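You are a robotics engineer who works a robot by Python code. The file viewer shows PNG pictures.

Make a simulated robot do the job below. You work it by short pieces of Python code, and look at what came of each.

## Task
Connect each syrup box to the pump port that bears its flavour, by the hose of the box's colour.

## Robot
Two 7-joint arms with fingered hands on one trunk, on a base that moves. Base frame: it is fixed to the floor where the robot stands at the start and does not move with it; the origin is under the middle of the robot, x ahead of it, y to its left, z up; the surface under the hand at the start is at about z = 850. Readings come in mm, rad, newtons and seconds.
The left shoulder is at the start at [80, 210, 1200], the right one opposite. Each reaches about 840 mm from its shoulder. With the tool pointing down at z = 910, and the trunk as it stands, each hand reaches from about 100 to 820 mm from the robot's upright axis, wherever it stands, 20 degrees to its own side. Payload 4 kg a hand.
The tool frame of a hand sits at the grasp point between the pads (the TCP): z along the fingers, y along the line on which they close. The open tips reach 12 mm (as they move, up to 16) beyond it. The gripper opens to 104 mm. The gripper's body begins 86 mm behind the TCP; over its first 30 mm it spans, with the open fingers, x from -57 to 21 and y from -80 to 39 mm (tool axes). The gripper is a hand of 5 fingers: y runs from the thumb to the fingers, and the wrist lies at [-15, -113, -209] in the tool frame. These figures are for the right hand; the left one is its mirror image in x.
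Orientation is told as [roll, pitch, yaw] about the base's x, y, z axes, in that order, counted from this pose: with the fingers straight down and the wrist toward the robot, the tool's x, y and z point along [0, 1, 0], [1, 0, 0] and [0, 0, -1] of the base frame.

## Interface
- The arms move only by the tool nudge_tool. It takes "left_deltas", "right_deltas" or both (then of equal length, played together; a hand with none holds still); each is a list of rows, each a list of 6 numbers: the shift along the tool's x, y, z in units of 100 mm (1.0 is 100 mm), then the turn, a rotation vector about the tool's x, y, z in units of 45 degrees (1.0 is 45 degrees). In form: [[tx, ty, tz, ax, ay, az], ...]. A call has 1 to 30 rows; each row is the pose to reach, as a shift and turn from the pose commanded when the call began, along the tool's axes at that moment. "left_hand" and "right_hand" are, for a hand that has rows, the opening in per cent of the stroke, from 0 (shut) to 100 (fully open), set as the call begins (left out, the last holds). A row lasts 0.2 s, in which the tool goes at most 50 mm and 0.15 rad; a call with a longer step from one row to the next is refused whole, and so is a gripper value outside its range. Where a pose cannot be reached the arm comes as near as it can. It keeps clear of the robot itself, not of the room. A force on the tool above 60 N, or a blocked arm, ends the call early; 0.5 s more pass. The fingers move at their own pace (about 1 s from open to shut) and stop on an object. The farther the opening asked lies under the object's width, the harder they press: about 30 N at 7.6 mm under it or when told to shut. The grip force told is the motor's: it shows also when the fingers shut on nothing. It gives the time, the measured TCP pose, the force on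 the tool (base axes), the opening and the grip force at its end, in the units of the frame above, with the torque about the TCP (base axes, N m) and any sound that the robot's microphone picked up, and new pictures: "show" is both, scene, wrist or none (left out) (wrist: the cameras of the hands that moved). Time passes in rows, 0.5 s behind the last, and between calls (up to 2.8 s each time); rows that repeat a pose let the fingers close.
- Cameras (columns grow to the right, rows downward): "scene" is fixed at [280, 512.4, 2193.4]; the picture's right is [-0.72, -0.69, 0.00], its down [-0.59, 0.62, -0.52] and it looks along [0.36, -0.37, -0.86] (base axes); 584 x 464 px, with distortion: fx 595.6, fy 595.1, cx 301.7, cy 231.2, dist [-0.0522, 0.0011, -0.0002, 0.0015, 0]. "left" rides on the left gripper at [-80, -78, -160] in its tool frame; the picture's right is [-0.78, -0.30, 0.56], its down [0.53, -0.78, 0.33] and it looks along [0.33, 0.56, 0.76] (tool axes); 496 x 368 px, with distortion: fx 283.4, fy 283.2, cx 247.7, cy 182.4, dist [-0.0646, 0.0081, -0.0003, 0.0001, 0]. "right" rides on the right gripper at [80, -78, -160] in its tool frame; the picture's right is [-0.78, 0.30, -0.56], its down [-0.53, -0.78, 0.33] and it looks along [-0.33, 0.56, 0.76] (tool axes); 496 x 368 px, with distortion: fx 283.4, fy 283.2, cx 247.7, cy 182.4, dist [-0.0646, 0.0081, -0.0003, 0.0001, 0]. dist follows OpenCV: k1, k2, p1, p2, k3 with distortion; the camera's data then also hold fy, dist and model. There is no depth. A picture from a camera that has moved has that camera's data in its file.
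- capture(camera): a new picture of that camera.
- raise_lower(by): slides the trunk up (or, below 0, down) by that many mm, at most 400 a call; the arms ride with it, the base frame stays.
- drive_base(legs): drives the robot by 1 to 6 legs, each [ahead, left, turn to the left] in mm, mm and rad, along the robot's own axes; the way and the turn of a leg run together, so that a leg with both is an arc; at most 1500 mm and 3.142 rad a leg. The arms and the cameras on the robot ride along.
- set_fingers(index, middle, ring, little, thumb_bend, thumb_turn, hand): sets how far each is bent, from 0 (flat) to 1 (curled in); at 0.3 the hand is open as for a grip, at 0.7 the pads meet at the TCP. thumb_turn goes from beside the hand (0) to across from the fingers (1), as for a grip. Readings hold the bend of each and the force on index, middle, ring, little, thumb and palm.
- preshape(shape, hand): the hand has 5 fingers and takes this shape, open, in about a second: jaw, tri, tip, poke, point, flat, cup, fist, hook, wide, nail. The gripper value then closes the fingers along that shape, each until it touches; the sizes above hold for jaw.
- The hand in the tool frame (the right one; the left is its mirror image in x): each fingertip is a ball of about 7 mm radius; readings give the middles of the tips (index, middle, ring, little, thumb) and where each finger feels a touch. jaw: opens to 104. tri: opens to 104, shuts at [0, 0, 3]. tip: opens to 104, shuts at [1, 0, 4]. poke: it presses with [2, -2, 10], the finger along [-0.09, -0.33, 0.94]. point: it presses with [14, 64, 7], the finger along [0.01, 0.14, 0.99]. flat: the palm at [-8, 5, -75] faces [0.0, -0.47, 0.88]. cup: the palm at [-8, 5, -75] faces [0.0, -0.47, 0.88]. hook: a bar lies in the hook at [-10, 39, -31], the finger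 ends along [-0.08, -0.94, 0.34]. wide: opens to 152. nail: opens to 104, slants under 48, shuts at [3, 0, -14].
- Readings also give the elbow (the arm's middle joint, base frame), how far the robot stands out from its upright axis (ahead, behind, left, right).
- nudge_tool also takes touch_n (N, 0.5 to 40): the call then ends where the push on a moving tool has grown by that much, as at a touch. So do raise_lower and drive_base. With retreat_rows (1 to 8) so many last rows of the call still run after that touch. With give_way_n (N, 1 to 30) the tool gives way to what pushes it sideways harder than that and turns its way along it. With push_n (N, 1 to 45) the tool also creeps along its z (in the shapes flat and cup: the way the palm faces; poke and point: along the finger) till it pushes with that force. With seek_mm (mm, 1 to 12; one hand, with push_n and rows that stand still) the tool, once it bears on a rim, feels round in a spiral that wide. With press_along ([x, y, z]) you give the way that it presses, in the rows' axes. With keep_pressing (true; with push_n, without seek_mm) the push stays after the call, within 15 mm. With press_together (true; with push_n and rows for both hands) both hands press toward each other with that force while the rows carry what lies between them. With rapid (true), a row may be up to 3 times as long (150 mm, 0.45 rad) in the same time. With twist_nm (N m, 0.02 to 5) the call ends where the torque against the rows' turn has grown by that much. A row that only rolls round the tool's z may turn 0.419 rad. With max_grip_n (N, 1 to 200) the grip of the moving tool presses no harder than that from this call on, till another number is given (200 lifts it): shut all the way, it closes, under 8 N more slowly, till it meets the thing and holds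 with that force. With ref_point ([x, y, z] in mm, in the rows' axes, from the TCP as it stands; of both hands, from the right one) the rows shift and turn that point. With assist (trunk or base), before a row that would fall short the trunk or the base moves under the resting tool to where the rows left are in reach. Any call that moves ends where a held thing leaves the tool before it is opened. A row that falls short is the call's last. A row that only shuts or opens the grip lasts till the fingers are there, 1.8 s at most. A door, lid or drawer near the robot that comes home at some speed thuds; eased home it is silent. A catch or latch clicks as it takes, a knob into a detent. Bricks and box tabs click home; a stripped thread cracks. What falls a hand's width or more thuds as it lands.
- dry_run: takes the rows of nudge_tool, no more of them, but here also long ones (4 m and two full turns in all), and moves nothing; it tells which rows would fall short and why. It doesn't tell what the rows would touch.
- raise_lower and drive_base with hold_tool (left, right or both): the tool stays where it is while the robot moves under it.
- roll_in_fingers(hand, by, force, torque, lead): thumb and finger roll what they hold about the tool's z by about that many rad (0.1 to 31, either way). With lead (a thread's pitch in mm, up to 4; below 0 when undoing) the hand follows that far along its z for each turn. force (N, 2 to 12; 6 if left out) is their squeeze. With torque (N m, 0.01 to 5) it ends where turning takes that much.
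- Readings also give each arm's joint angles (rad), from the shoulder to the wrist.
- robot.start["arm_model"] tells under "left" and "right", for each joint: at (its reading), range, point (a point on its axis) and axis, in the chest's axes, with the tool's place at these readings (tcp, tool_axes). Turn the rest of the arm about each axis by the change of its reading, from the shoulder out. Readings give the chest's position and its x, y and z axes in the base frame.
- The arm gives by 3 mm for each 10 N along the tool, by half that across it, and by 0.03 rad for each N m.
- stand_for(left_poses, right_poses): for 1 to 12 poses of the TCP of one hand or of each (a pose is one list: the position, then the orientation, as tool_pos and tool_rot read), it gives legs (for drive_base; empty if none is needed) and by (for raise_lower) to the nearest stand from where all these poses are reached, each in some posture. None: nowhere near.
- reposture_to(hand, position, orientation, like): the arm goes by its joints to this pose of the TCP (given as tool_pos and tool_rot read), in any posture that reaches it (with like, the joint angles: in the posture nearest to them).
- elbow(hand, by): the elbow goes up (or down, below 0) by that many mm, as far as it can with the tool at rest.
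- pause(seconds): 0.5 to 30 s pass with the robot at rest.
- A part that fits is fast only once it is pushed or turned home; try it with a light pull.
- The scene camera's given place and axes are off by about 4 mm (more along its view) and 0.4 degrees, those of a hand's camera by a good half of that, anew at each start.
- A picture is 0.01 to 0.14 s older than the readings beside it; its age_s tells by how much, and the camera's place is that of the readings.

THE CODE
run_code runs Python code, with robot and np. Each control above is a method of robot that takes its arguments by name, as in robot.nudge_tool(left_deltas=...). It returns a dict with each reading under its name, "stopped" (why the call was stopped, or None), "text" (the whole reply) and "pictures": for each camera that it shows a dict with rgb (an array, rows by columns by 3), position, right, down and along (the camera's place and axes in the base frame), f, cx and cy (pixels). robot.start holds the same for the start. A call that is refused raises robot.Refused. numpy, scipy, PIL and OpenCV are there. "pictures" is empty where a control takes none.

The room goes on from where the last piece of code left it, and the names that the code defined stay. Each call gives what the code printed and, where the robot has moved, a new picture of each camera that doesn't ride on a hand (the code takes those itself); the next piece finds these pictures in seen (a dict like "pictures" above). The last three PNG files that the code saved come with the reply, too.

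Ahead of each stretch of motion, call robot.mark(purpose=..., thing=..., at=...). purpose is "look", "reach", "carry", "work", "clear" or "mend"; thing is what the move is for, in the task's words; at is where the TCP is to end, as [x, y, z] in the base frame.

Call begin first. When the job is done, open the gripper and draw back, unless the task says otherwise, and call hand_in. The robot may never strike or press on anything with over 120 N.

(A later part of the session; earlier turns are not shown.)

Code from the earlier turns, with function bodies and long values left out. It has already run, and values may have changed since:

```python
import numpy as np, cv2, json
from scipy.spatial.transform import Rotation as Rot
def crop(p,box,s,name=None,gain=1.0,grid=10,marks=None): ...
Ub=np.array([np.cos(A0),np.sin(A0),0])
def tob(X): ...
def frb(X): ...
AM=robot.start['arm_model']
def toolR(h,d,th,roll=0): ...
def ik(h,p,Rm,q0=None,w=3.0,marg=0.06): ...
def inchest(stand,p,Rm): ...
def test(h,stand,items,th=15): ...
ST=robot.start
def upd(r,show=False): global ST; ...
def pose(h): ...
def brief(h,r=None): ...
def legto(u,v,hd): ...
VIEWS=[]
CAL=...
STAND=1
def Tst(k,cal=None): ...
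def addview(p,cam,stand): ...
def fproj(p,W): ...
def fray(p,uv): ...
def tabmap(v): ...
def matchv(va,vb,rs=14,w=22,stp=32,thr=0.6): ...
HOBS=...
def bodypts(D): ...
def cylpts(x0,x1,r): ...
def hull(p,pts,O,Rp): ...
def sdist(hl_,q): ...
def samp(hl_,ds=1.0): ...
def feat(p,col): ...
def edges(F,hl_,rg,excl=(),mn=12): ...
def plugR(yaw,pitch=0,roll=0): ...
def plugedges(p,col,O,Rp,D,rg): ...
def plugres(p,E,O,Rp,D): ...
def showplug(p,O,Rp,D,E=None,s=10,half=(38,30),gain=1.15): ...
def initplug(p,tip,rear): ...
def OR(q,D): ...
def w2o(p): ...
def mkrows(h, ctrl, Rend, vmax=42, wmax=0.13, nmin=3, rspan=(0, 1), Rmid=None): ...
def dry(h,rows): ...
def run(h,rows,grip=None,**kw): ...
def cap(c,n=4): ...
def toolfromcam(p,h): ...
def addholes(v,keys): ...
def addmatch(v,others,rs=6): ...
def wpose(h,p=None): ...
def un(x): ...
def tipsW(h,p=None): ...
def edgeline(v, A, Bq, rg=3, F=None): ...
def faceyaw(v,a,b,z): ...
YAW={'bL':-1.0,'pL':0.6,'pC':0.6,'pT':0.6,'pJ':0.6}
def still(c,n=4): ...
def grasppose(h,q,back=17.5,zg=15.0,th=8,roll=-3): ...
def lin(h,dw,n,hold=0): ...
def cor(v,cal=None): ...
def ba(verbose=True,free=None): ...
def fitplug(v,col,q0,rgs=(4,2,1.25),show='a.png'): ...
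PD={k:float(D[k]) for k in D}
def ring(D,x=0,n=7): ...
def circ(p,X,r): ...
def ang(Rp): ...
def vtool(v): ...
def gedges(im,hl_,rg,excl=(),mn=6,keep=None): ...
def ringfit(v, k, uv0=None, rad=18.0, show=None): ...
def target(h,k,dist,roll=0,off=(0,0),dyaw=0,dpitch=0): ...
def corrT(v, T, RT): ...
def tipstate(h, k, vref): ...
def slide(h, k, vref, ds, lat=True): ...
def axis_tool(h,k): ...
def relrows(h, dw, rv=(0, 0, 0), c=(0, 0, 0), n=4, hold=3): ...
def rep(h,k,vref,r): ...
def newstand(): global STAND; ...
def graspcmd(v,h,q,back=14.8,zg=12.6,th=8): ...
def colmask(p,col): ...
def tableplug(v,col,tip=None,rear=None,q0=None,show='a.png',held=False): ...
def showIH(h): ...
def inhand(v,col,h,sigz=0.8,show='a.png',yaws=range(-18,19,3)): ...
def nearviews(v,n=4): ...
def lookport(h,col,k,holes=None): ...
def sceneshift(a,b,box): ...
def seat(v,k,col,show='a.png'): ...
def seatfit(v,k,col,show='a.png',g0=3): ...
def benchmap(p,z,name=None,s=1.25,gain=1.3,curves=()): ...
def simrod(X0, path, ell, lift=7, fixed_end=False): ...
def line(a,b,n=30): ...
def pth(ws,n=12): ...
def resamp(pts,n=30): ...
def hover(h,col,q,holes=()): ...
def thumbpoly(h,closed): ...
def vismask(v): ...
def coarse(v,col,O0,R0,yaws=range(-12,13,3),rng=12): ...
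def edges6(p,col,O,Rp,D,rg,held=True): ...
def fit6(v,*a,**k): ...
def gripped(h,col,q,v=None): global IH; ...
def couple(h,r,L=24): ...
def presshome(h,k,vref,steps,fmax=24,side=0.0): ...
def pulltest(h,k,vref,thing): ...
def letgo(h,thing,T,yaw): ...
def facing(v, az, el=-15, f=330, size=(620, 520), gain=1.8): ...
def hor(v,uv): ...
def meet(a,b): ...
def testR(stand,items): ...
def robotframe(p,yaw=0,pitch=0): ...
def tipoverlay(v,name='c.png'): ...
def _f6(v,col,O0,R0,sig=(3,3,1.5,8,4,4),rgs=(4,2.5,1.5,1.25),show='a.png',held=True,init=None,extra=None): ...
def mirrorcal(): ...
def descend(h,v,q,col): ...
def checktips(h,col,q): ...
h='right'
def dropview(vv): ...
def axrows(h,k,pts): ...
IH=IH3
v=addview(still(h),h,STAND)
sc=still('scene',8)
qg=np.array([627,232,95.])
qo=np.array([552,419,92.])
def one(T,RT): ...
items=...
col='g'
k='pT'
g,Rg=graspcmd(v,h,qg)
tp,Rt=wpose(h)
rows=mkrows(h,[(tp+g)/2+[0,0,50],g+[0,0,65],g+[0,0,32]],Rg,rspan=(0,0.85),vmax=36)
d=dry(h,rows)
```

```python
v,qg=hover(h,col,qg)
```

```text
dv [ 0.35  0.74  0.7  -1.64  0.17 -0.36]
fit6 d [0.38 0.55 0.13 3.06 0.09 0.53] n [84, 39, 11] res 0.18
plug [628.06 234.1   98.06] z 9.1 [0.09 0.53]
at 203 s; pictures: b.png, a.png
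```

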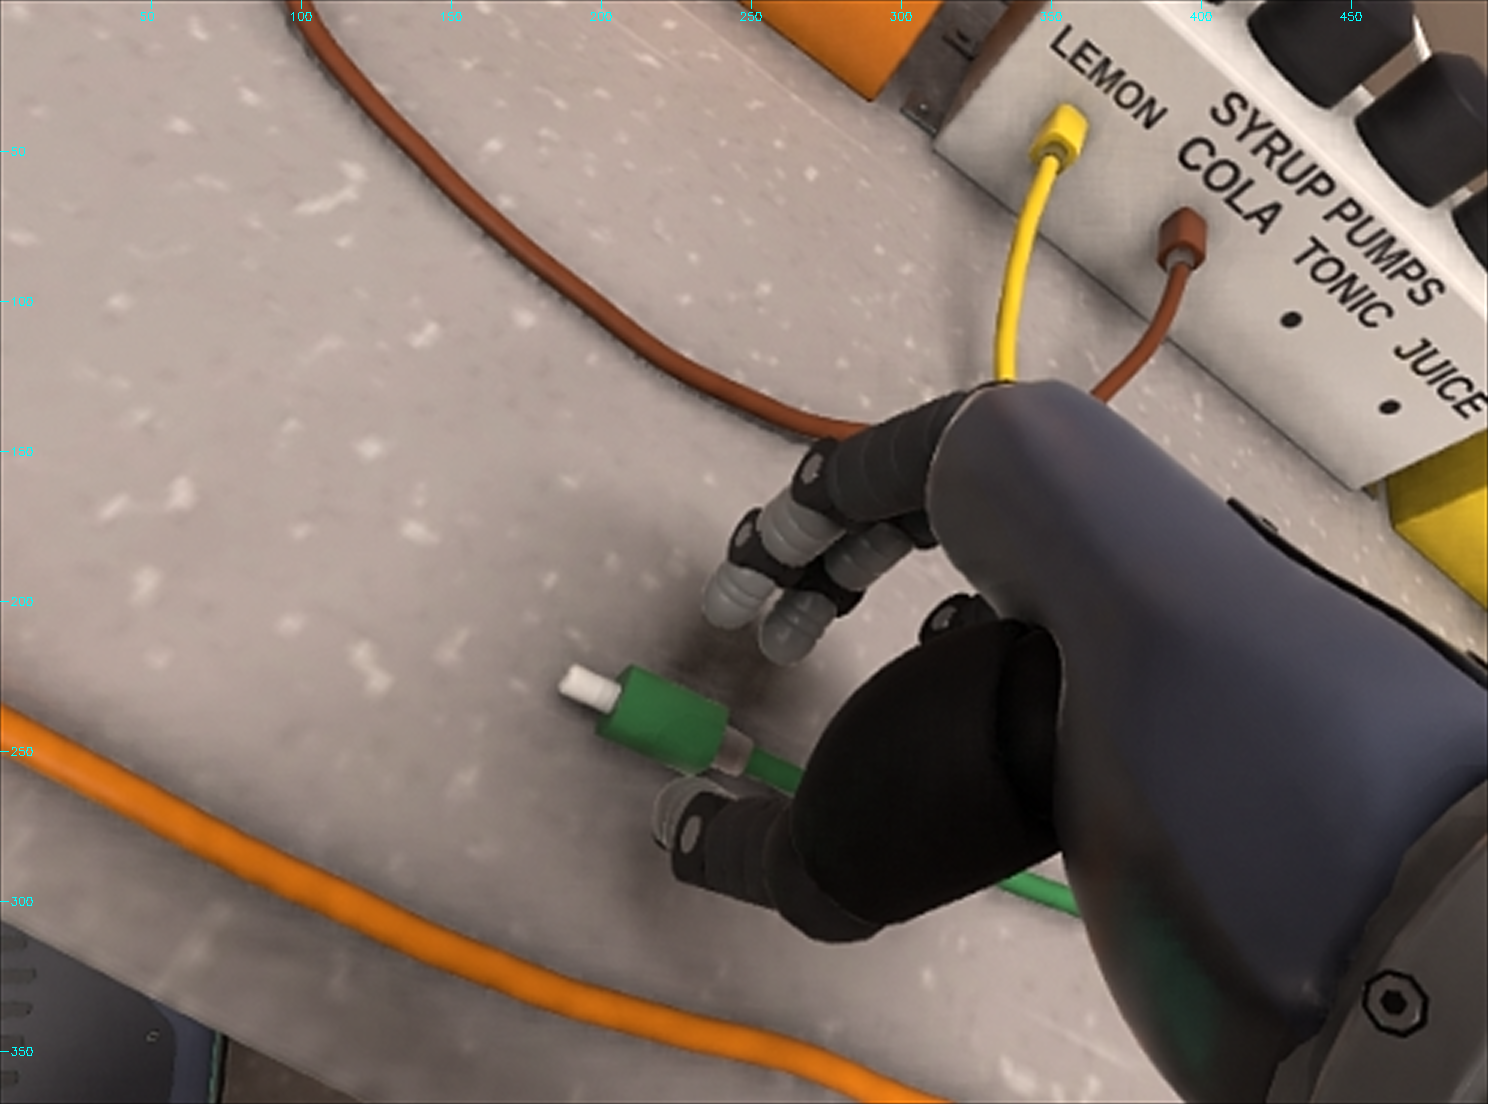

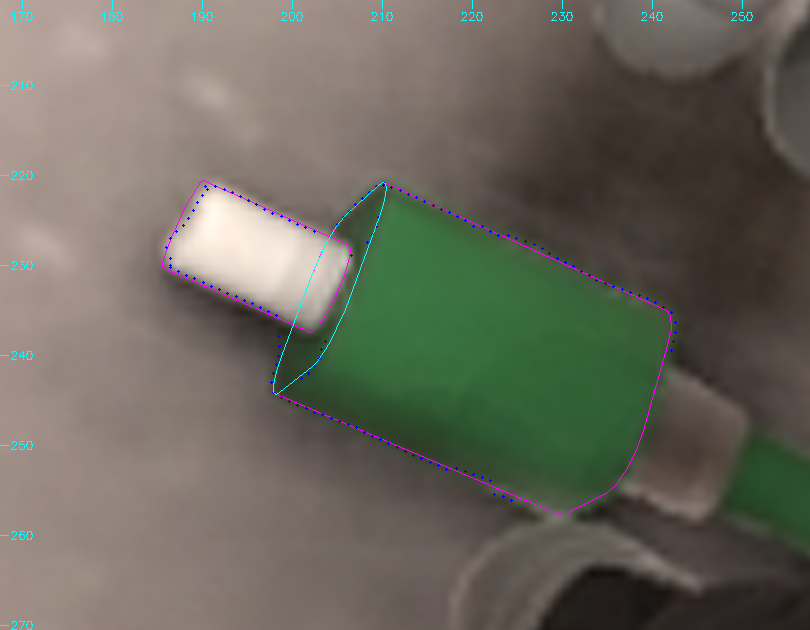

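```python
for kk in ['pT','pJ']:
    uh=ringfit(v,kk,rad=4.6); print(kk,fproj(cor(v),CAL['H'][kk]),uh); HOBS.append((v['i'],kk,uh))
ba(False); print({kk:tob(CAL['H'][kk]).round(1).tolist() for kk in ['bJ','pL','pT','pJ']}, CAL['dv'][v['i']])
qg=tableplug(v,col,q0=qg,show=None)
g,Rg=graspcmd(v,h,qg,back=15.4,zg=12.7); rows=mkrows(h,[g+[0,0,22],g+[0,0,10],g],Rg,vmax=12,wmax=0.1,rspan=(0,0.6)); d=dry(h,rows)
T,RT=corrT(v,*target(h,k,58,0)); d2=dry(h,mkrows(h,[g+[0,0,80],frb([720,100,935]),T-50*Ub+[0,0,10],T],RT,rspan=(0.12,1.0),vmax=30))
if 'every row' in d['text'] and 'every row' in d2['text']: descend(h,v,qg,col)
```

```text
ring r 4.47 res 0.03
pT [430.01 106.23] [429.93 106.14]
ring r 4.43 res 0.01
pJ [462.78 135.25] [462.75 135.29]
{'bJ': [956.5, 342.5, 900.6], 'pL': [958.8, 185.2, 900.4], 'pT': [960.9, 35.6, 900.5], 'pJ': [961.9, -39.1, 900.5]} [ 0.34  0.76  0.7  -1.67  0.16 -0.41]
fit6 d [0.   0.01 0.13 0.   0.08 0.53] n [84, 39, 11] res 0.18
plug [628.05 234.1   98.07] z 9.1 [0.08 0.53]
5 rows; dry: every row is in reach
right fingertips at the last pose, as now bent (base frame): [[678.0, 118.0, 860.0], [678.0, 101.0, 858.0], [646.0, 77.0, 915.0], [645.0, 64.0, 919.0], [628.0, 111.0, 860.0]]
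16 rows; dry: every row is in reach
right fingertips at the last pose, as now bent (base frame): [[869.0, -141.0, 899.0], [851.0, -137.0, 898.0], [836.0, -103.0, 956.0], [824.0, -100.0, 961.0], [870.0, -90.0, 901.0]]
right t 204.1 pos [653.9 109.1 863.6] bench [628.41 211.15 863.6 ] rot [0.146, 0.001, -0.029] F [ 0.3   0.05 -0.6 ] gap 31.5 grip 0.0
   q [0.857, -0.447, 0.588, 2.1, 0.848, -1.447, -0.922] elbow [ 324.67  365.55 1010.4 ] ff [0.0, 0.0, 0.0, 0.1, 0.0, 0.1]
   tips [[9.6, 22.0, 4.1], [-8.6, 23.4, 3.4], [-25.1, -7.1, -54.8], [-35.5, -8.0, -61.7], [0.1, -22.7, 2.6]]
   MSG ["right joints allow a turn about the tool's z of: [0.0, -0.698]"]
None err [0.32 0.09 2.79]
at 204 s; pictures: scene
```

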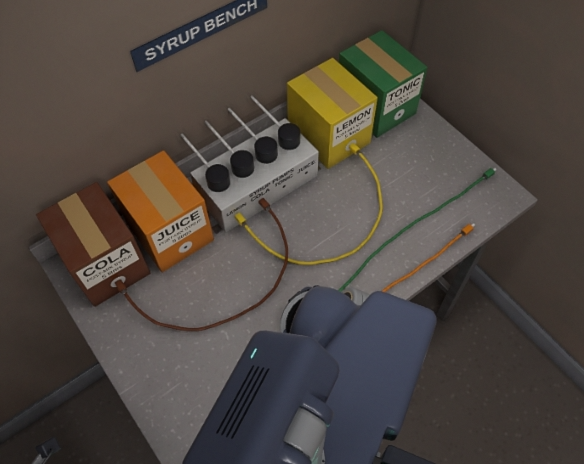

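```python
v,qg,rel=checktips(h,col,qg)
```

```text
fit6 d [-0.05  0.13  0.55 -0.59  0.45  1.37] n [105, 44, 14] res 0.17
plug [627.93 234.03  97.47] z 9.5 [0.45 1.37]
tips in plug frame [[-3.9, -21.9, 2.3], [-22.0, -23.6, 0.4], [-14.2, 22.7, 2.5]] tcp [-14.3  -0.1   5. ]
at 204 s; pictures: a.png
```

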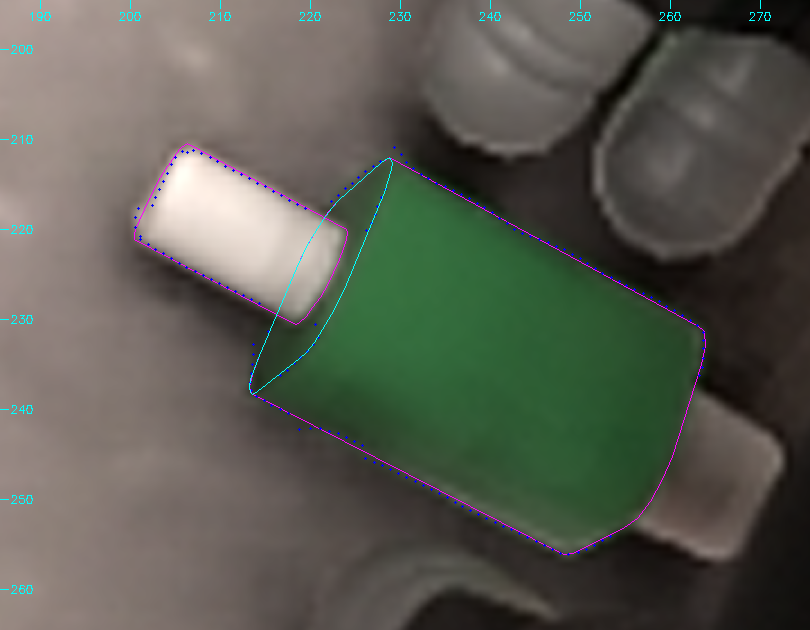

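```python
ax=plugR(qg[2])[:,0]
r=run(h,lin(h,-0.9*ax+[0,0,-0.2],1,hold=6),grip=10.2)
```

```text
right t 206.3 pos [653.9 108.2 864.8] bench [628.56 210.26 864.8 ] rot [0.147, 0.002, -0.031] F [-0.28  0.46 -0.9 ] gap 17.6 grip 26.7
   q [0.855, -0.445, 0.588, 2.096, 0.848, -1.447, -0.923] elbow [ 325.45  369.52 1008.8 ] ff [10.8, 9.9, 0.1, 0.1, 20.7, 0.0]
   tips [[7.9, 16.2, 2.7], [-9.0, 15.6, 2.5], [-24.9, -4.7, -65.0], [-37.5, -5.8, -70.6], [0.0, -11.6, 1.3]]
   MSG ["right joints allow a turn about the tool's z of: [0.0, -0.698]"]
at 206 s; pictures: scene
```

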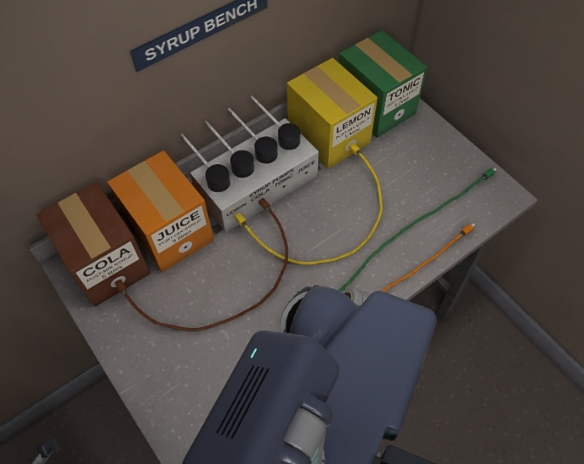

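```python
v=gripped(h,col,qg)
def resamp(pts,n=36):
    pts=np.array(pts,float); s_=np.r_[0,np.cumsum(np.linalg.norm(np.diff(pts,axis=0),axis=1))]; t=np.linspace(0,s_[-1],n+1); return np.c_[np.interp(t,s_,pts[:,0]),np.interp(t,s_,pts[:,1])]
Xg=resamp([(628,234),(633,195),(648,95),(668,0),(680,-90),(684,-190),(678,-300),(676,-380),(678,-440),(677.7,-481)])
for name,ws in dict(a=[(628,234,97),(690,140,70),(780,60,30),(885,36,0),(960,36,0)],b=[(628,234,97),(720,200,80),(820,100,40),(885,36,0),(960,36,0)]).items():
    X=simrod(Xg,pth(ws),160); print(name,X[::3].round().tolist(), 'end yaw',np.degrees(np.arctan2(*(X[-1]-X[-2])[::-1])).round())
```

```text
dv [-0.06  0.97 -0.64 -0.32  0.45  0.57]
fit6 d [-0.55 -3.33 -0.02  0.61  0.09  0.18] n [78, 44, 15] res 0.19
in hand: front [13.47  3.25  6.65] yaw to thumb -0.2 lean 8.3
touch in plug [[-6.8, -7.6, 3.2], [-23.3, -7.5, 0.1], [-14.4, 10.8, 4.2]]
a [[960.0, 36.0], [901.0, 26.0], [851.0, -6.0], [808.0, -48.0], [773.0, -96.0], [743.0, -148.0], [720.0, -204.0], [703.0, -261.0], [690.0, -320.0], [683.0, -379.0], [679.0, -439.0], [677.0, -499.0], [676.0, -559.0]] end yaw -91.0
b [[960.0, 36.0], [901.0, 29.0], [846.0, 4.0], [798.0, -31.0], [756.0, -74.0], [722.0, -124.0], [697.0, -178.0], [680.0, -236.0], [672.0, -295.0], [670.0, -355.0], [673.0, -415.0], [677.0, -475.0], [682.0, -534.0]] end yaw -86.0
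at 206 s; pictures: a.png
```

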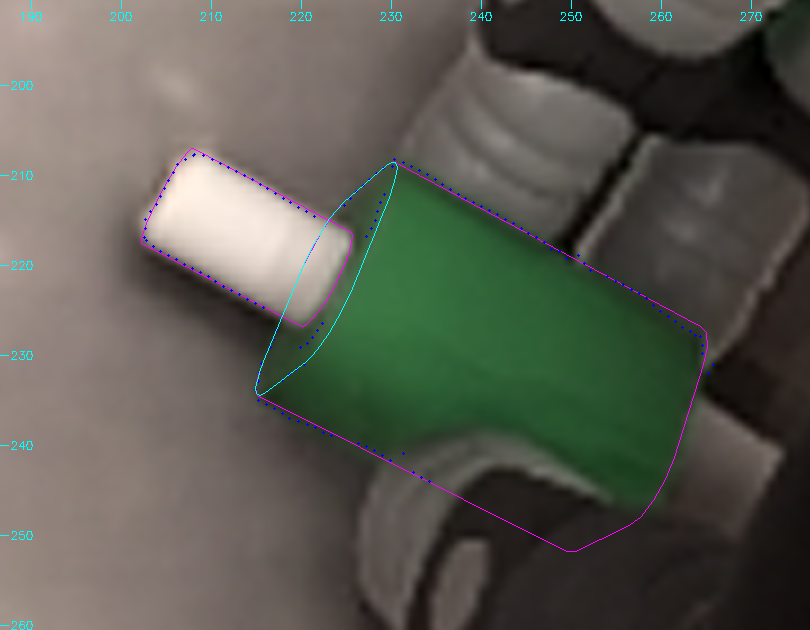

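```python
def simtrace(X0,ws,ell=160,n=8):
    X=X0; mv=1e9; mu=1e9
    for a,b in zip(ws[:-1],ws[1:]):
        X=simrod(X,pth([a,b],n),ell); mv=min(mv,X[-1,1]); mu=min(mu,X[:,0].min())
    return X,mv,mu
Xg=resamp([(628,234),(633,195),(648,95),(668,0),(680,-90),(684,-190),(678,-300),(676,-380),(678,-440),(677.7,-481)],24)
cands=dict(
 c=[(628,234,97),(720,230,40),(800,150,0),(885,36,0),(960,36,0)],
 d=[(628,234,97),(740,230,30),(800,130,-20),(850,36,-10),(885,36,0),(960,36,0)],
 e=[(628,234,97),(780,240,50),(860,170,10),(885,36,0),(960,36,0)],
 f=[(628,234,97),(720,200,20),(770,100,-20),(810,36,-10),(885,36,0),(960,36,0)],
 g=[(628,234,97),(720,300,70),(800,250,10),(830,130,-25),(860,36,-10),(885,36,0),(960,36,0)],
 h=[(628,234,97),(720,200,20),(800,150,-40),(850,60,-30),(885,36,0),(960,36,0)])
for name,ws in cands.items():
    for ell in (160,):
        X,mv,mu=simtrace(Xg,ws,ell); print(name,ell,'far',X[-1].round(),'min v',round(mv),'min u',round(mu),'end yaw',np.degrees(np.arctan2(*(X[-1]-X[-2])[::-1])).round(),X[4:-1:4].round().tolist())
```

```text
c 160 far [ 680. -474.] min v -474 min u 627 end yaw -83.0 [[841.0, 24.0], [732.0, -25.0], [660.0, -119.0], [645.0, -236.0], [664.0, -355.0]]
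d 160 far [ 683. -465.] min v -465 min u 611 end yaw -77.0 [[841.0, 24.0], [732.0, -23.0], [654.0, -114.0], [633.0, -230.0], [655.0, -348.0]]
e 160 far [ 680. -463.] min v -463 min u 628 end yaw -83.0 [[841.0, 27.0], [730.0, -16.0], [655.0, -108.0], [641.0, -226.0], [662.0, -344.0]]
f 160 far [ 683. -488.] min v -488 min u 595 end yaw -77.0 [[842.0, 17.0], [739.0, -42.0], [666.0, -136.0], [640.0, -252.0], [656.0, -371.0]]
g 160 far [ 684. -416.] min v -416 min u 592 end yaw -69.0 [[840.0, 33.0], [724.0, 5.0], [635.0, -73.0], [610.0, -188.0], [641.0, -304.0]]
h 160 far [ 682. -453.] min v -484 min u 620 end yaw -79.0 [[840.0, 28.0], [728.0, -12.0], [650.0, -100.0], [634.0, -218.0], [657.0, -335.0]]
at 206 s; pictures: none, as the robot has not moved
```

```python
def rows2path(h,rows):
    tp,Rt=wpose(h); out=[]
    for r_ in rows:
        r_=np.array(r_); p=tp+Rt@r_[:3]*100; R_=Rt@Rot.from_rotvec(r_[3:]*np.pi/4).as_matrix(); O=tob(p+R_@IH[0]); out.append([O[0],O[1],ang(R_@IH[1])[0],O[2]])
    return np.array(out)
T,RT=corrT(v,*target(h,k,56,0)); tp,Rt=wpose(h)
rows=mkrows(h,[tp+[0,0,85],frb([730,250,955]),frb([830,240,955]),frb([835,110,950]),frb([830,30,935]),T-25*Ub+[0,0,3],T],RT,rspan=(0.08,0.6),vmax=28,wmax=0.135); dry(h,rows)
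P=rows2path(h,rows); print(P.round().tolist())
for ell in (130,160,200):
    X,mv,mu=simtrace(Xg,[(628,234,97)]+[tuple(p) for p in P[:,:3]]+[(961,36,0)],ell,n=2); print(ell,'far',X[-1].round(),'min v',round(mv),'min u',round(mu),'end yaw',np.degrees(np.arctan2(*(X[-1]-X[-2])[::-1])).round(),X[4:-1:4].round().tolist())
```

```text
21 rows; dry: every row is in reach
right fingertips at the last pose, as now bent (base frame): [[872.0, -130.0, 901.0], [855.0, -126.0, 899.0], [833.0, -102.0, 964.0], [821.0, -99.0, 967.0], [868.0, -101.0, 902.0]]
[[632.0, 233.0, 98.0, 871.0], [638.0, 235.0, 98.0, 890.0], [656.0, 238.0, 94.0, 911.0], [676.0, 239.0, 87.0, 923.0], [696.0, 239.0, 79.0, 930.0], [714.0, 237.0, 72.0, 935.0], [731.0, 232.0, 64.0, 939.0], [747.0, 227.0, 57.0, 941.0], [761.0, 219.0, 50.0, 943.0], [775.0, 210.0, 42.0, 943.0], [788.0, 199.0, 35.0, 944.0], [800.0, 186.0, 28.0, 944.0], [811.0, 171.0, 20.0, 943.0], [821.0, 153.0, 13.0, 941.0], [831.0, 132.0, 5.0, 939.0], [841.0, 106.0, 1.0, 935.0], [849.0, 81.0, 1.0, 929.0], [858.0, 57.0, 1.0, 922.0], [870.0, 39.0, 1.0, 911.0], [884.0, 34.0, 1.0, 903.0], [892.0, 34.0, 1.0, 901.0]]
130 far [ 677. -480.] min v -482 min u 632 end yaw -92.0 [[842.0, 25.0], [733.0, -24.0], [668.0, -122.0], [666.0, -241.0], [679.0, -360.0]]
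160 far [ 679. -482.] min v -483 min u 625 end yaw -86.0 [[842.0, 22.0], [736.0, -31.0], [665.0, -126.0], [650.0, -244.0], [667.0, -363.0]]
200 far [ 684. -487.] min v -487 min u 607 end yaw -71.0 [[843.0, 17.0], [741.0, -44.0], [668.0, -138.0], [637.0, -253.0], [649.0, -372.0]]
at 206 s; pictures: scene
```

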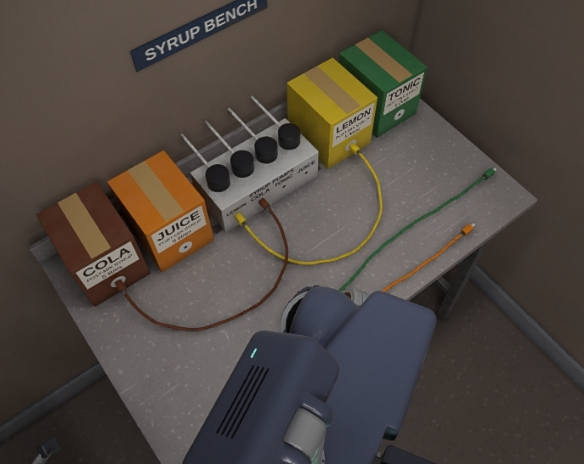

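```python
rows=mkrows(h,[tp+[0,0,85],frb([740,285,955]),frb([860,275,955]),frb([860,120,955]),frb([840,30,940]),T-25*Ub+[0,0,3],T],RT,rspan=(0.08,0.6),vmax=28,wmax=0.135); d=dry(h,rows)
P=rows2path(h,rows); print(P.round().tolist())
for ell in (130,200):
    X,mv,mu=simtrace(Xg,[(628,234,97)]+[tuple(p) for p in P[:,:3]]+[(961,36,0)],ell,n=2); print(ell,'far',X[-1].round(),'min v',round(mv),'min u',round(mu),'end yaw',np.degrees(np.arctan2(*(X[-1]-X[-2])[::-1])).round())
if 'every row' in d['text'] and mv>-490 and mu>595:
    robot.mark(purpose='carry',thing='green hose plug to the tonic pump port',at=w2o(T).round().tolist()); r=run(h,rows)
```

```text
21 rows; dry: every row is in reach
right fingertips at the last pose, as now bent (base frame): [[872.0, -130.0, 901.0], [855.0, -126.0, 899.0], [833.0, -102.0, 964.0], [821.0, -99.0, 967.0], [868.0, -101.0, 902.0]]
[[632.0, 233.0, 98.0, 871.0], [639.0, 237.0, 98.0, 890.0], [657.0, 244.0, 94.0, 910.0], [680.0, 250.0, 87.0, 922.0], [702.0, 253.0, 79.0, 930.0], [723.0, 254.0, 72.0, 935.0], [742.0, 251.0, 64.0, 939.0], [760.0, 247.0, 57.0, 942.0], [777.0, 240.0, 49.0, 943.0], [792.0, 230.0, 42.0, 945.0], [806.0, 219.0, 34.0, 945.0], [819.0, 205.0, 27.0, 945.0], [831.0, 188.0, 19.0, 945.0], [841.0, 168.0, 12.0, 943.0], [850.0, 142.0, 4.0, 941.0], [857.0, 115.0, 1.0, 937.0], [862.0, 89.0, 1.0, 932.0], [866.0, 63.0, 1.0, 925.0], [872.0, 41.0, 1.0, 913.0], [884.0, 34.0, 1.0, 904.0], [892.0, 34.0, 1.0, 901.0]]
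130 far [ 678. -459.] min v -482 min u 632 end yaw -92.0
200 far [ 685. -465.] min v -483 min u 597 end yaw -67.0
right t 211.5 pos [ 866.7 -113.3  902.4] bench [873.71  25.2  902.4 ] rot [0.144, 0.003, -1.732] F [-0.07 -0.21 -0.4 ] gap 17.6 grip 26.6
   q [0.826, 0.513, 0.176, 1.375, -0.588, -1.447, 1.08] elbow [ 581.94  273.68 1001.4 ] ff [10.2, 10.9, 0.1, 0.1, 21.2, 0.0]
   tips [[7.8, 15.3, 3.1], [-9.0, 15.6, 2.5], [-24.6, -4.5, -65.4], [-36.8, -4.6, -70.6], [0.0, -11.6, 1.3]]
   MSG ["right joints allow a turn about the tool's z of: [1.745, -3.316]"]
at 212 s; pictures: scene
```

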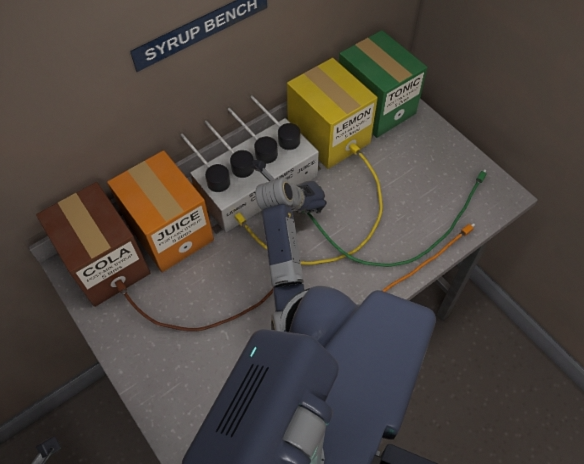

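```python
v,IH2=lookport(h,col,k,holes=['pT']); print(IH2)
```

```text
ring r 4.75 res 0.06
pT hole pred [129.32 171.88] seen [129.43 172.02]
dv [ 0.38  0.8  -0.29 -1.72  0.6  -2.01] hole [961.02  35.77 900.48]
fit6 d [0.16 0.79 0.33 0.34 0.4  1.36] n [77, 37, 25] res 0.13
plug angles [0.9  0.69 1.61] tip [-53.57  -0.38  -2.08]
(array([13.68,  2.46,  6.35]), array([[ 0.99,  0.  ,  0.15],
       [-0.  , -1.  ,  0.03],
       [ 0.15, -0.03, -0.99]]))
at 212 s; pictures: b.png, a.png
```

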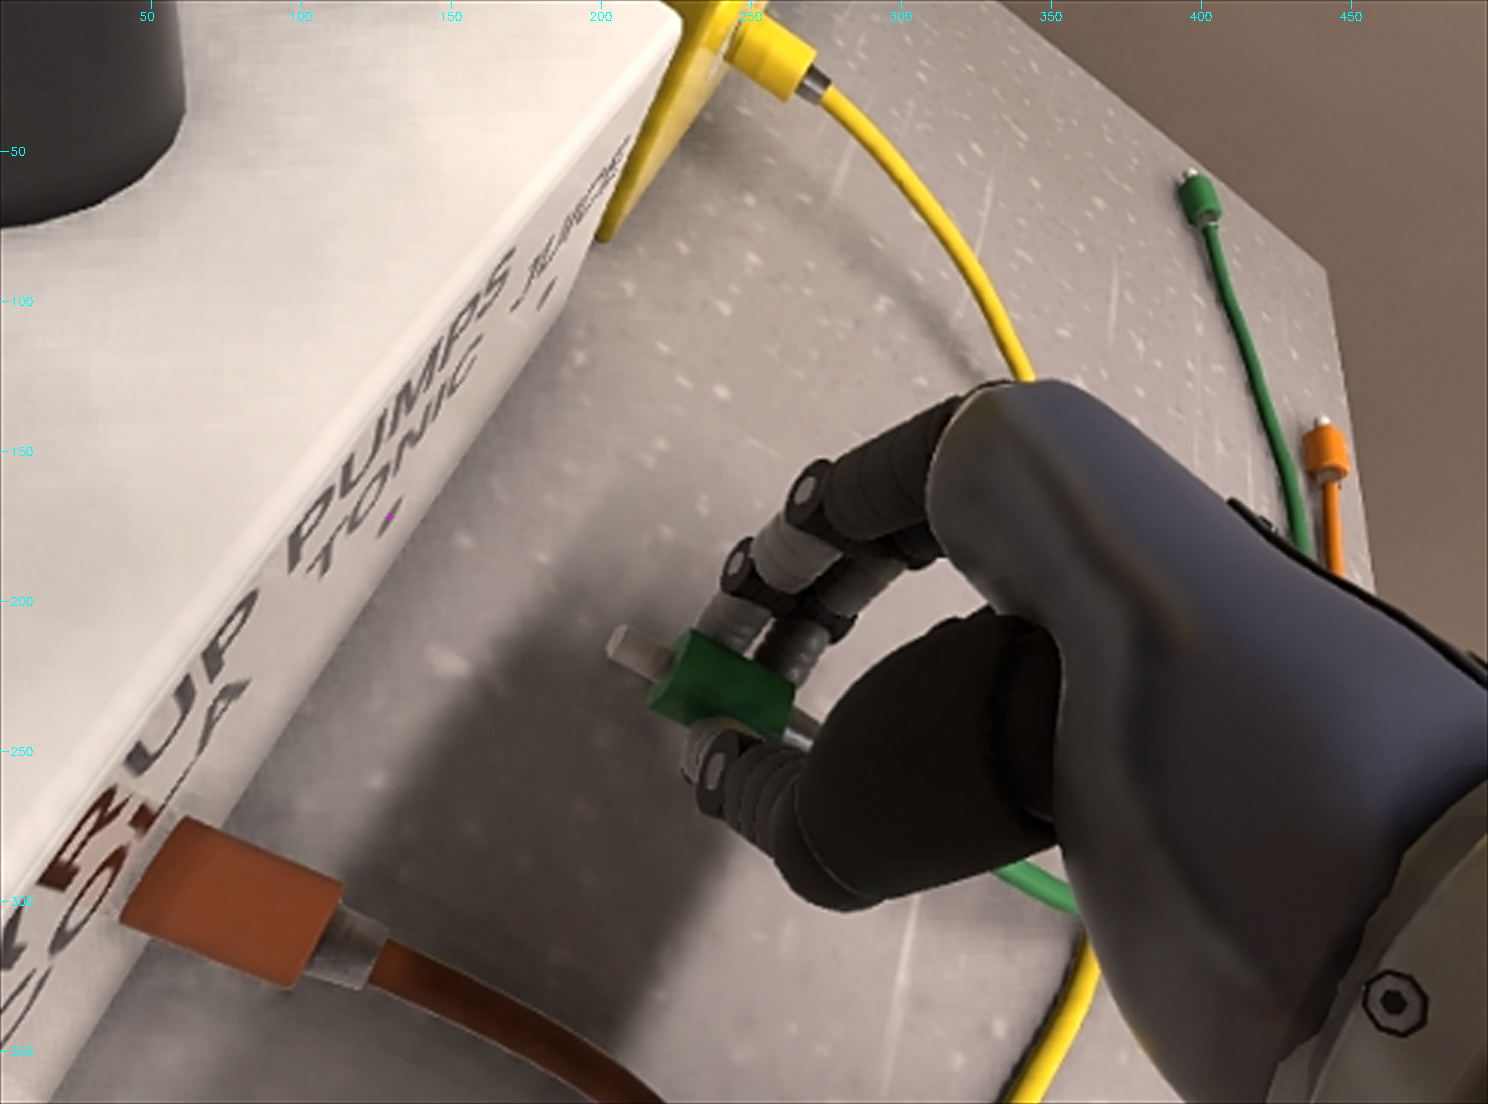

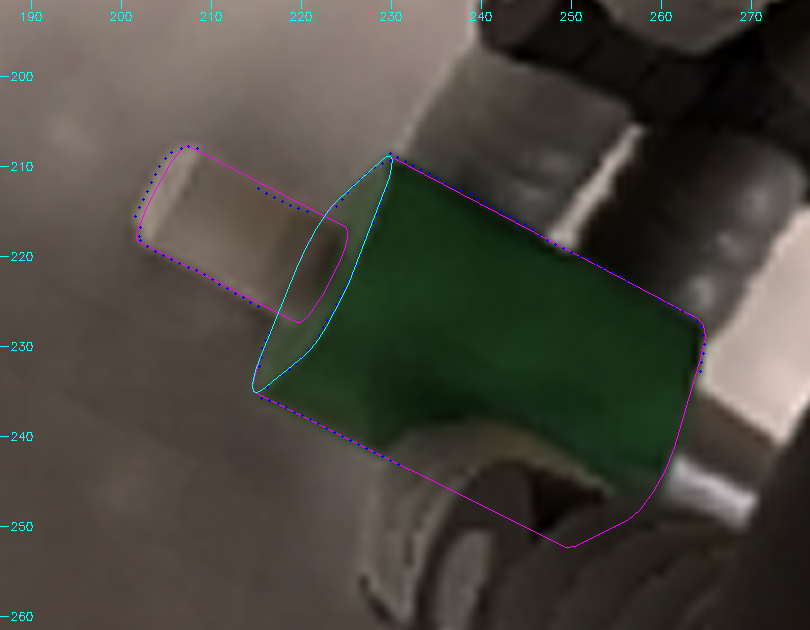

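```python
IH=IH2
T,RT=corrT(v,*target(h,k,5,0))
robot.mark(purpose='work',thing='green plug into the tonic pump port',at=w2o(T+18*Ub).round().tolist())
r=run(h,mkrows(h,[T-25*Ub,T],RT,vmax=15,rspan=(0,0.7))); print(tipstate(h,k,v))
```

```text
right t 213.0 pos [ 914.1 -120.2  904.6] bench [921.61  25.89 904.6 ] rot [0.156, -0.028, -1.742] F [-0.08  0.49  0.  ] gap 17.1 grip 26.0
   q [0.796, 0.641, 0.154, 1.176, -0.648, -1.398, 1.183] elbow [ 613.01  263.06 1019.  ] ff [10.0, 10.9, 0.0, 0.0, 20.9, 0.0]
   tips [[7.8, 15.3, 3.1], [-9.0, 15.6, 2.5], [-24.6, -4.5, -65.4], [-36.8, -4.6, -70.6], [0.0, -11.6, 1.3]]
   MSG ["right joints allow a turn about the tool's z of: [1.222, -2.967]"]
[-5.31  0.55 -0.81]
at 213 s; pictures: scene
```

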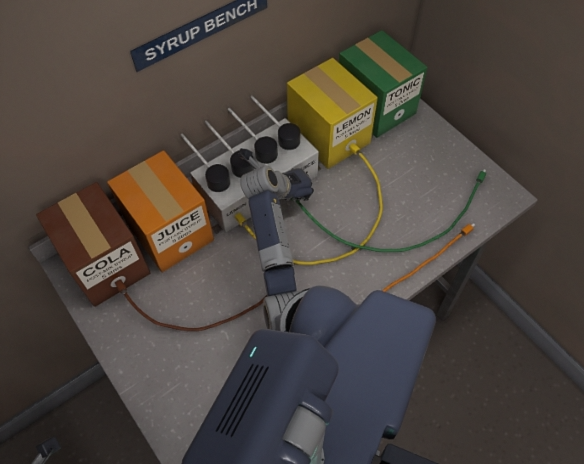

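```python
v2=addview(still(h),h,STAND); addmatch(v2,nearviews(v2),rs=6); ba(False); print(CAL['dv'].get(v2['i']))
IH3,O,Rp=inhand(v2,col,h); tipv=(O+PD['pl']*Rp[:,0]-CAL['H'][k])@plugR(YAW[k]); print('plug angles',ang(Rp),'tip',tipv); print(IH3)
```

```text
[ 0.05  0.1   0.71 -0.63  0.59  0.08]
fit6 d [-0.07  0.1   0.16 -0.28  0.28  0.41] n [80, 19, 25] res 0.15
plug angles [0.09 0.4  0.37] tip [-5.44 -0.02  0.21]
(array([13.63,  2.37,  6.17]), array([[ 0.99,  0.01,  0.16],
       [ 0.  , -1.  ,  0.03],
       [ 0.16, -0.03, -0.99]]))
at 213 s; pictures: a.png
```

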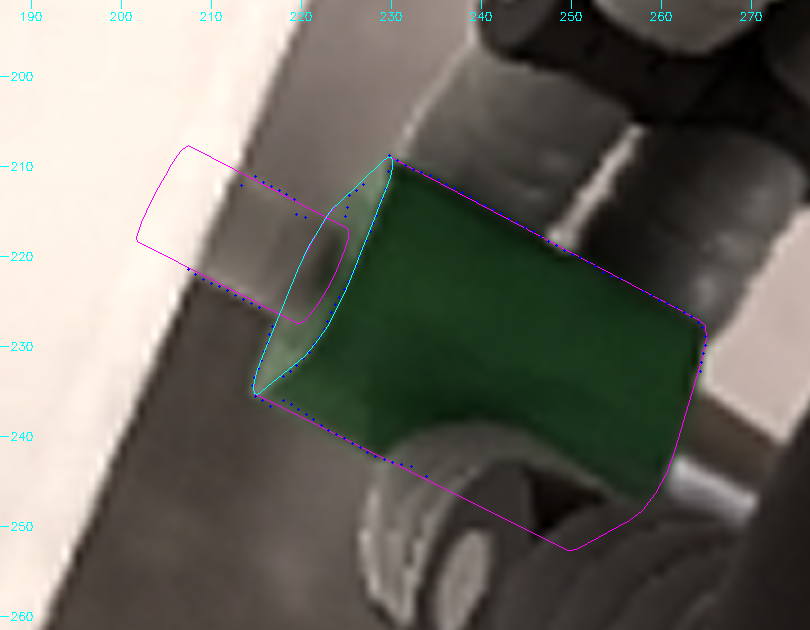

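```python
v=v2; IH=IH3
a,b=0,-0.1
r=run(h,axrows(h,k,[(1.5,a/2,b/2),(3,a,b),(5,a,b),(7,a,b),(9,a,b),(11,a,b),(13,a,b),(13,a,b),(13,a,b)])); rep(h,k,v,r)
if -tob(r[h+'_mean force'])[0]<6:
    robot.mark(purpose='work',thing='press the green plug home in the tonic pump port',at=(np.array(ST[h+'_tool_pos'])+8*Ub).round().tolist())
    print(presshome(h,k,v,[6,4,3,3,3],side=0.4))
```

```text
right t 214.9 pos [ 924.4 -122.7  903.7] bench [932.17  25.05 903.7 ] rot [0.152, -0.028, -1.743] F [-4.7  -0.35  0.  ] gap 17.1 grip 26.2
   q [0.794, 0.677, 0.152, 1.117, -0.658, -1.386, 1.206] elbow [ 623.46  267.37 1026.  ] ff [10.0, 11.5, 0.0, 0.0, 21.2, 0.0]
   tips [[7.8, 15.3, 3.1], [-8.4, 16.2, 2.9], [-24.6, -4.5, -65.4], [-36.8, -4.6, -70.6], [-1.0, -10.9, 1.6]]
   MSG ["right joints allow a turn about the tool's z of: [1.047, -2.793]"]
   touch [[8.1, 12.1, 2.7], [-8.8, 11.4, 3.0], [-1.2, -7.4, 2.8]] Fmean [-4.47 -0.72  0.39] M [-0.01  0.03 -0.02] tip [ 5.1  -0.96  0.7 ]
right t 216.0 pos [ 928.5 -123.1  903.6] bench [936.28  25.3  903.6 ] rot [0.15, -0.028, -1.745] F [-7.07 -0.12  0.9 ] gap 17.8 grip 28.0
   q [0.792, 0.695, 0.15, 1.087, -0.663, -1.381, 1.216] elbow [ 627.86  264.53 1025.7 ] ff [11.1, 11.2, 0.0, 0.1, 22.0, 0.0]
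   tips [[7.8, 15.3, 3.1], [-10.3, 14.5, 2.7], [-24.6, -4.5, -65.4], [-36.8, -4.6, -70.6], [-1.4, -10.5, 0.4]]
   MSG ["right joints allow a turn about the tool's z of: [1.047, -2.793]"]
   >> F [-6.71 -0.4   0.39] couple [-43.   8. -30.] tip [ 9.95 -2.05  0.96]
right t 217.0 pos [ 930.6 -122.7  905.2] bench [938.29  26.03 905.2 ] rot [0.148, -0.032, -1.743] F [-11.19  -0.98   0.4 ] gap 17.8 grip 27.4
   q [0.792, 0.702, 0.148, 1.073, -0.668, -1.377, 1.22] elbow [ 626.27  264.38 1030.  ] ff [11.0, 11.6, 0.0, 0.1, 21.9, 0.0]
   tips [[7.3, 14.8, 3.1], [-10.2, 16.4, 3.0], [-24.6, -4.5, -65.4], [-36.8, -4.6, -70.6], [-1.4, -10.5, 0.4]]
   MSG ["right joints allow a turn about the tool's z of: [1.047, -2.793]"]
   >> F [-10.79  -0.82   1.07] couple [  3. -13. -20.] tip [12.06 -1.45  1.33]
right t 218.0 pos [ 933.9 -124.6  903.7] bench [941.85  24.67 903.7 ] rot [0.149, -0.029, -1.747] F [-11.53  -0.73  -1.1 ] gap 17.7 grip 28.1
   q [0.791, 0.714, 0.147, 1.054, -0.672, -1.374, 1.229] elbow [ 631.77  262.93 1029.7 ] ff [12.2, 10.9, 0.1, 0.0, 22.0, 0.1]
   tips [[7.6, 15.4, 2.9], [-10.3, 15.4, 2.8], [-24.6, -4.5, -65.4], [-36.8, -4.6, -70.6], [-1.0, -11.9, 0.9]]
   MSG ["right joints allow a turn about the tool's z of: [0.873, -2.618]", 'heard: snap']
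   >> F [-11.38  -1.     0.19] couple [ 56. -48. -36.] tip [15.55 -1.4   1.51]
SNAP
True
at 218 s; pictures: scene
```

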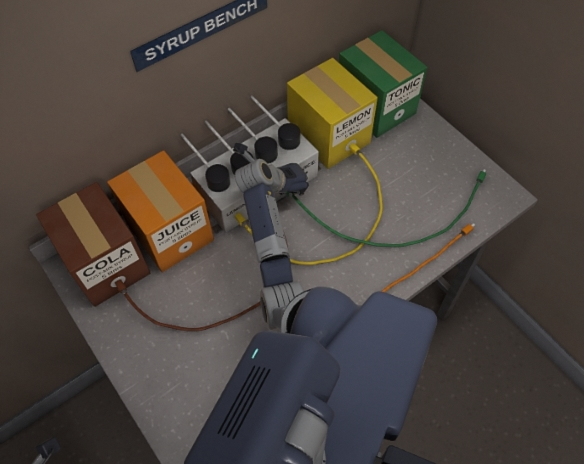

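```python
F=pulltest(h,k,v,'the green plug in the tonic pump port'); print(F)
if F>3.5: r=letgo(h,'green plug in the tonic pump port',frb([850,60,960]),25)
```

```text
right t 219.3 pos [ 931.6 -123.   904.3] bench [939.33  25.89 904.3 ] rot [0.156, -0.033, -1.736] F [ 2.62 -2.42 -2.4 ] gap 17.8 grip 29.3
   q [0.791, 0.686, 0.148, 1.101, -0.661, -1.374, 1.211] elbow [ 623.61  263.24 1023.7 ] ff [11.8, 10.6, 0.1, 0.0, 20.0, 0.0]
   tips [[8.4, 15.3, 2.7], [-7.8, 15.3, 1.8], [-24.6, -4.5, -65.4], [-36.8, -4.6, -70.6], [1.7, -11.9, 1.3]]
   MSG ["right joints allow a turn about the tool's z of: [1.047, -2.793]"]
   touch [[9.0, 11.6, 2.9], [-8.1, 11.2, 2.2], [1.0, -7.4, 2.3]] Fmean [ 1.79 -1.89 -1.98] M [0.02 0.   0.03] tip [13.22 -0.93  2.25]
1.7915381405209794
at 219 s; pictures: scene
```

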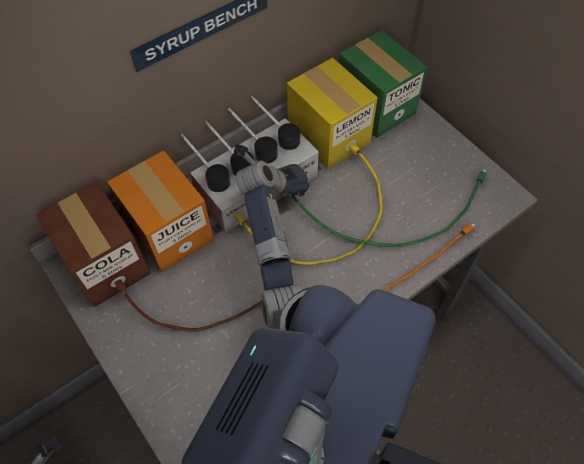

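```python
v=addview(still(h),h,STAND); addmatch(v,nearviews(v),rs=6); ba(False); print(CAL['dv'][v['i']]); seatfit(v,k,col)
crop(v['p'],(0,0,496,368),2,'c.png',1.3,grid=50)
sc=still('scene',8); benchmap(cor(dict(VIEWS[0],p=sc)),858,'b.png')
g,Rg=graspcmd(v,h,qo); tp,Rt=wpose(h)
rows=mkrows(h,[frb([740,200,980]),frb([600,390,970]),g+[0,0,60],g+[0,0,32]],Rg,rspan=(0,0.8),vmax=38); d=dry(h,rows)
```

```text
[-0.46  1.   -1.01  0.3  -0.7   0.55]
pT gap 0.9 angles [-0.32  0.05 17.29] off [ 0.45 -0.07] inliers 20 24
19 rows; dry: right hand would fall short: row 12, 13, 14, 15, 16, 17, 18, 19 (row 12: the arm would meet the robot's body; short by 22.0 mm and 0.087 rad; another posture of the arm reaches the last pose; with assist the robot looks for a place from which the rows are in reach)
right fingertips at the last pose, as now bent (base frame): [[623.0, 315.0, 894.0], [621.0, 298.0, 893.0], [598.0, 274.0, 957.0], [59
at 219 s; pictures: scene, a.png, c.png, b.png
```

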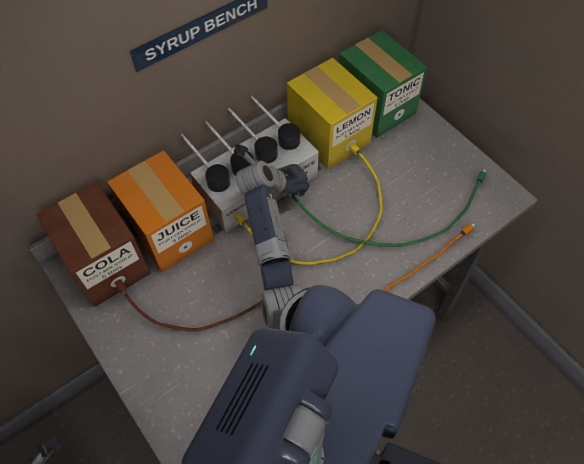

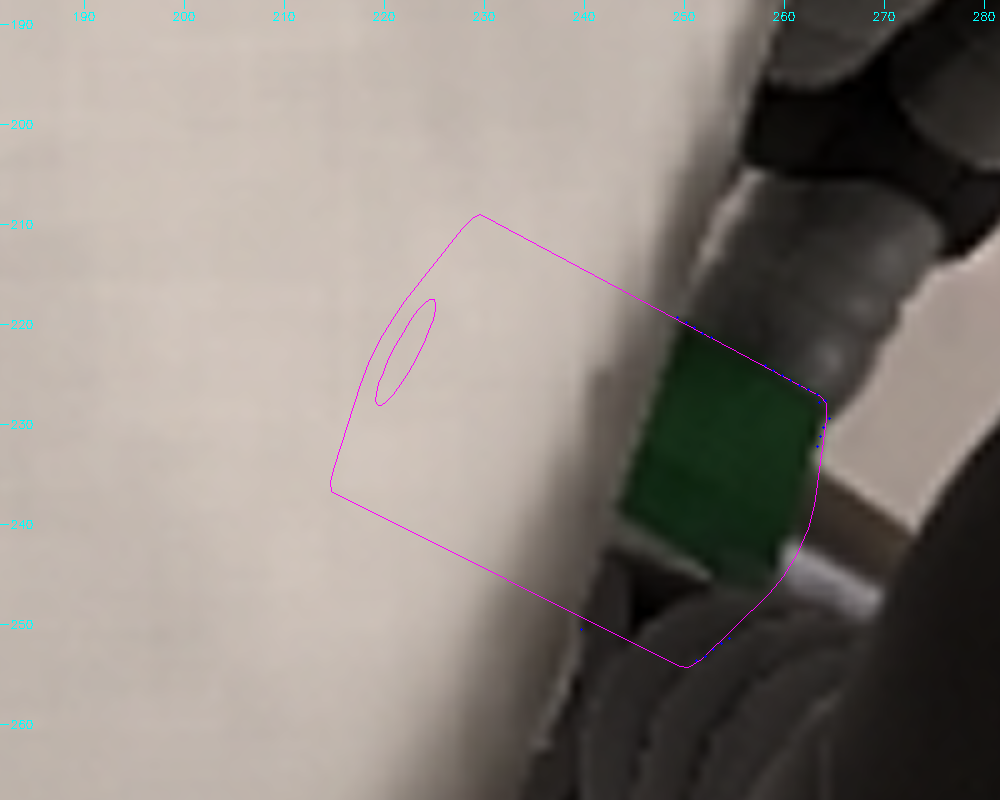

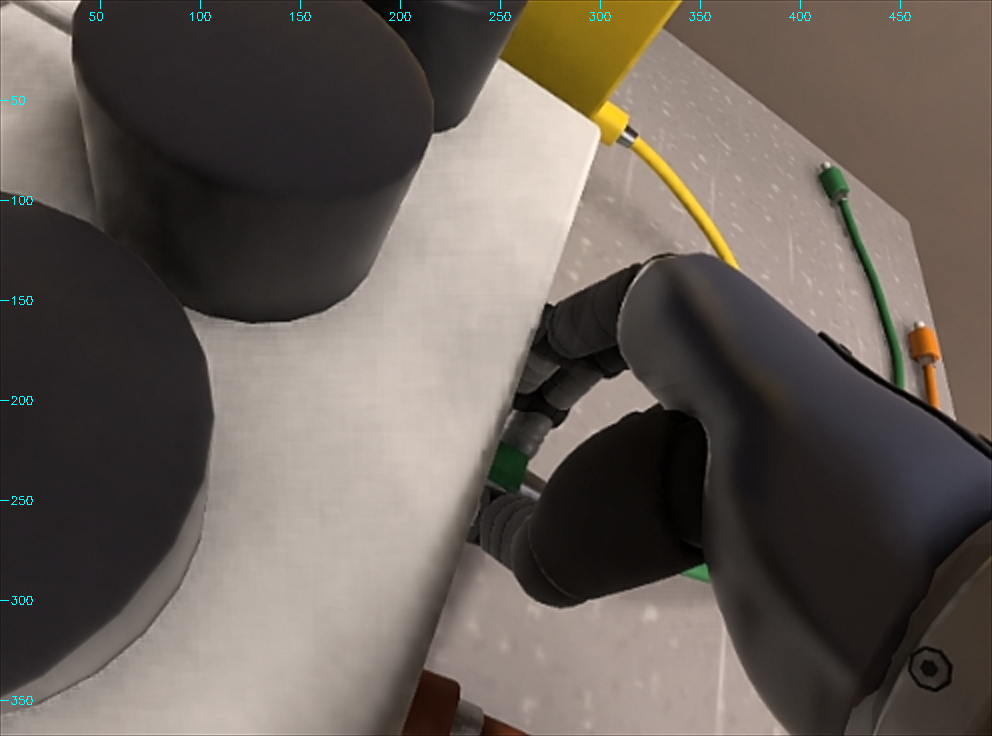

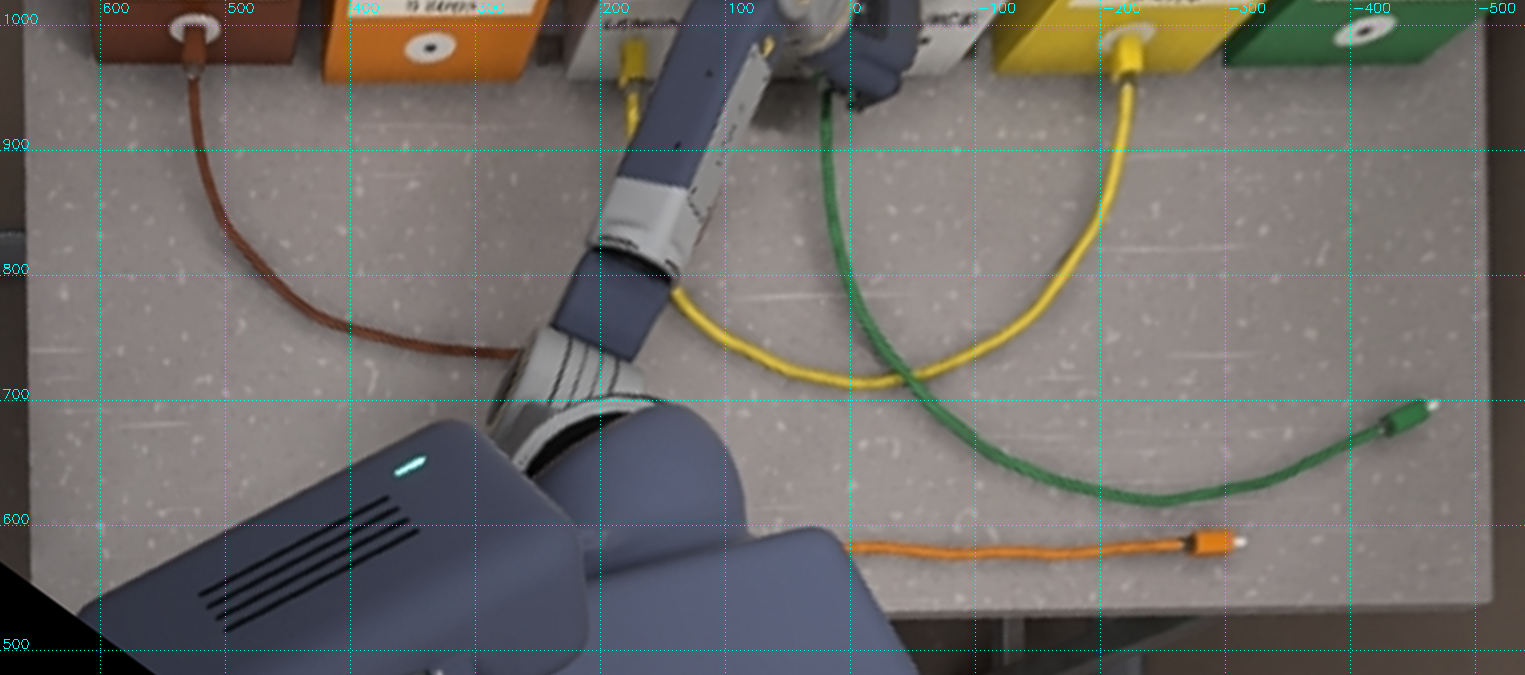

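```python
def chain(h,poses):
    tp,Rt=wpose(h); return [np.r_[Rt.T@(T-tp)/100,Rot.from_matrix(Rt.T@RT).as_rotvec()/(np.pi/4)].tolist() for T,RT in poses]
def P_(h,u,v_,z,yaw): return frb([u,v_,z]),toolR(h,plugR(yaw)[:,0],8,0)
def tr(h,poses):
    d=robot.dry_run(**{h+'_deltas':chain(h,poses)}); print(d['text'].split('\n')[0][:260]); return d
H=(g+[0,0,32],Rg); G=(g,Rg)
for name,ps in dict(a=[P_(h,850,60,960,25),H,G],b=[P_(h,850,60,960,25),P_(h,750,250,960,70),H,G],c=[P_(h,850,60,960,25),P_(h,760,400,950,80),H,G],
    d=[P_(h,850,60,960,25),P_(h,780,300,950,40),P_(h,700,410,930,92),H,G],e=[P_(h,850,120,960,25),P_(h,850,190,955,25),H,G]).items():
    print(name); tr(h,ps)
```

```text
a
every row is in reach
b
every row is in reach
c
every row is in reach
d
every row is in reach
e
every row is in reach
at 219 s; pictures: scene
```

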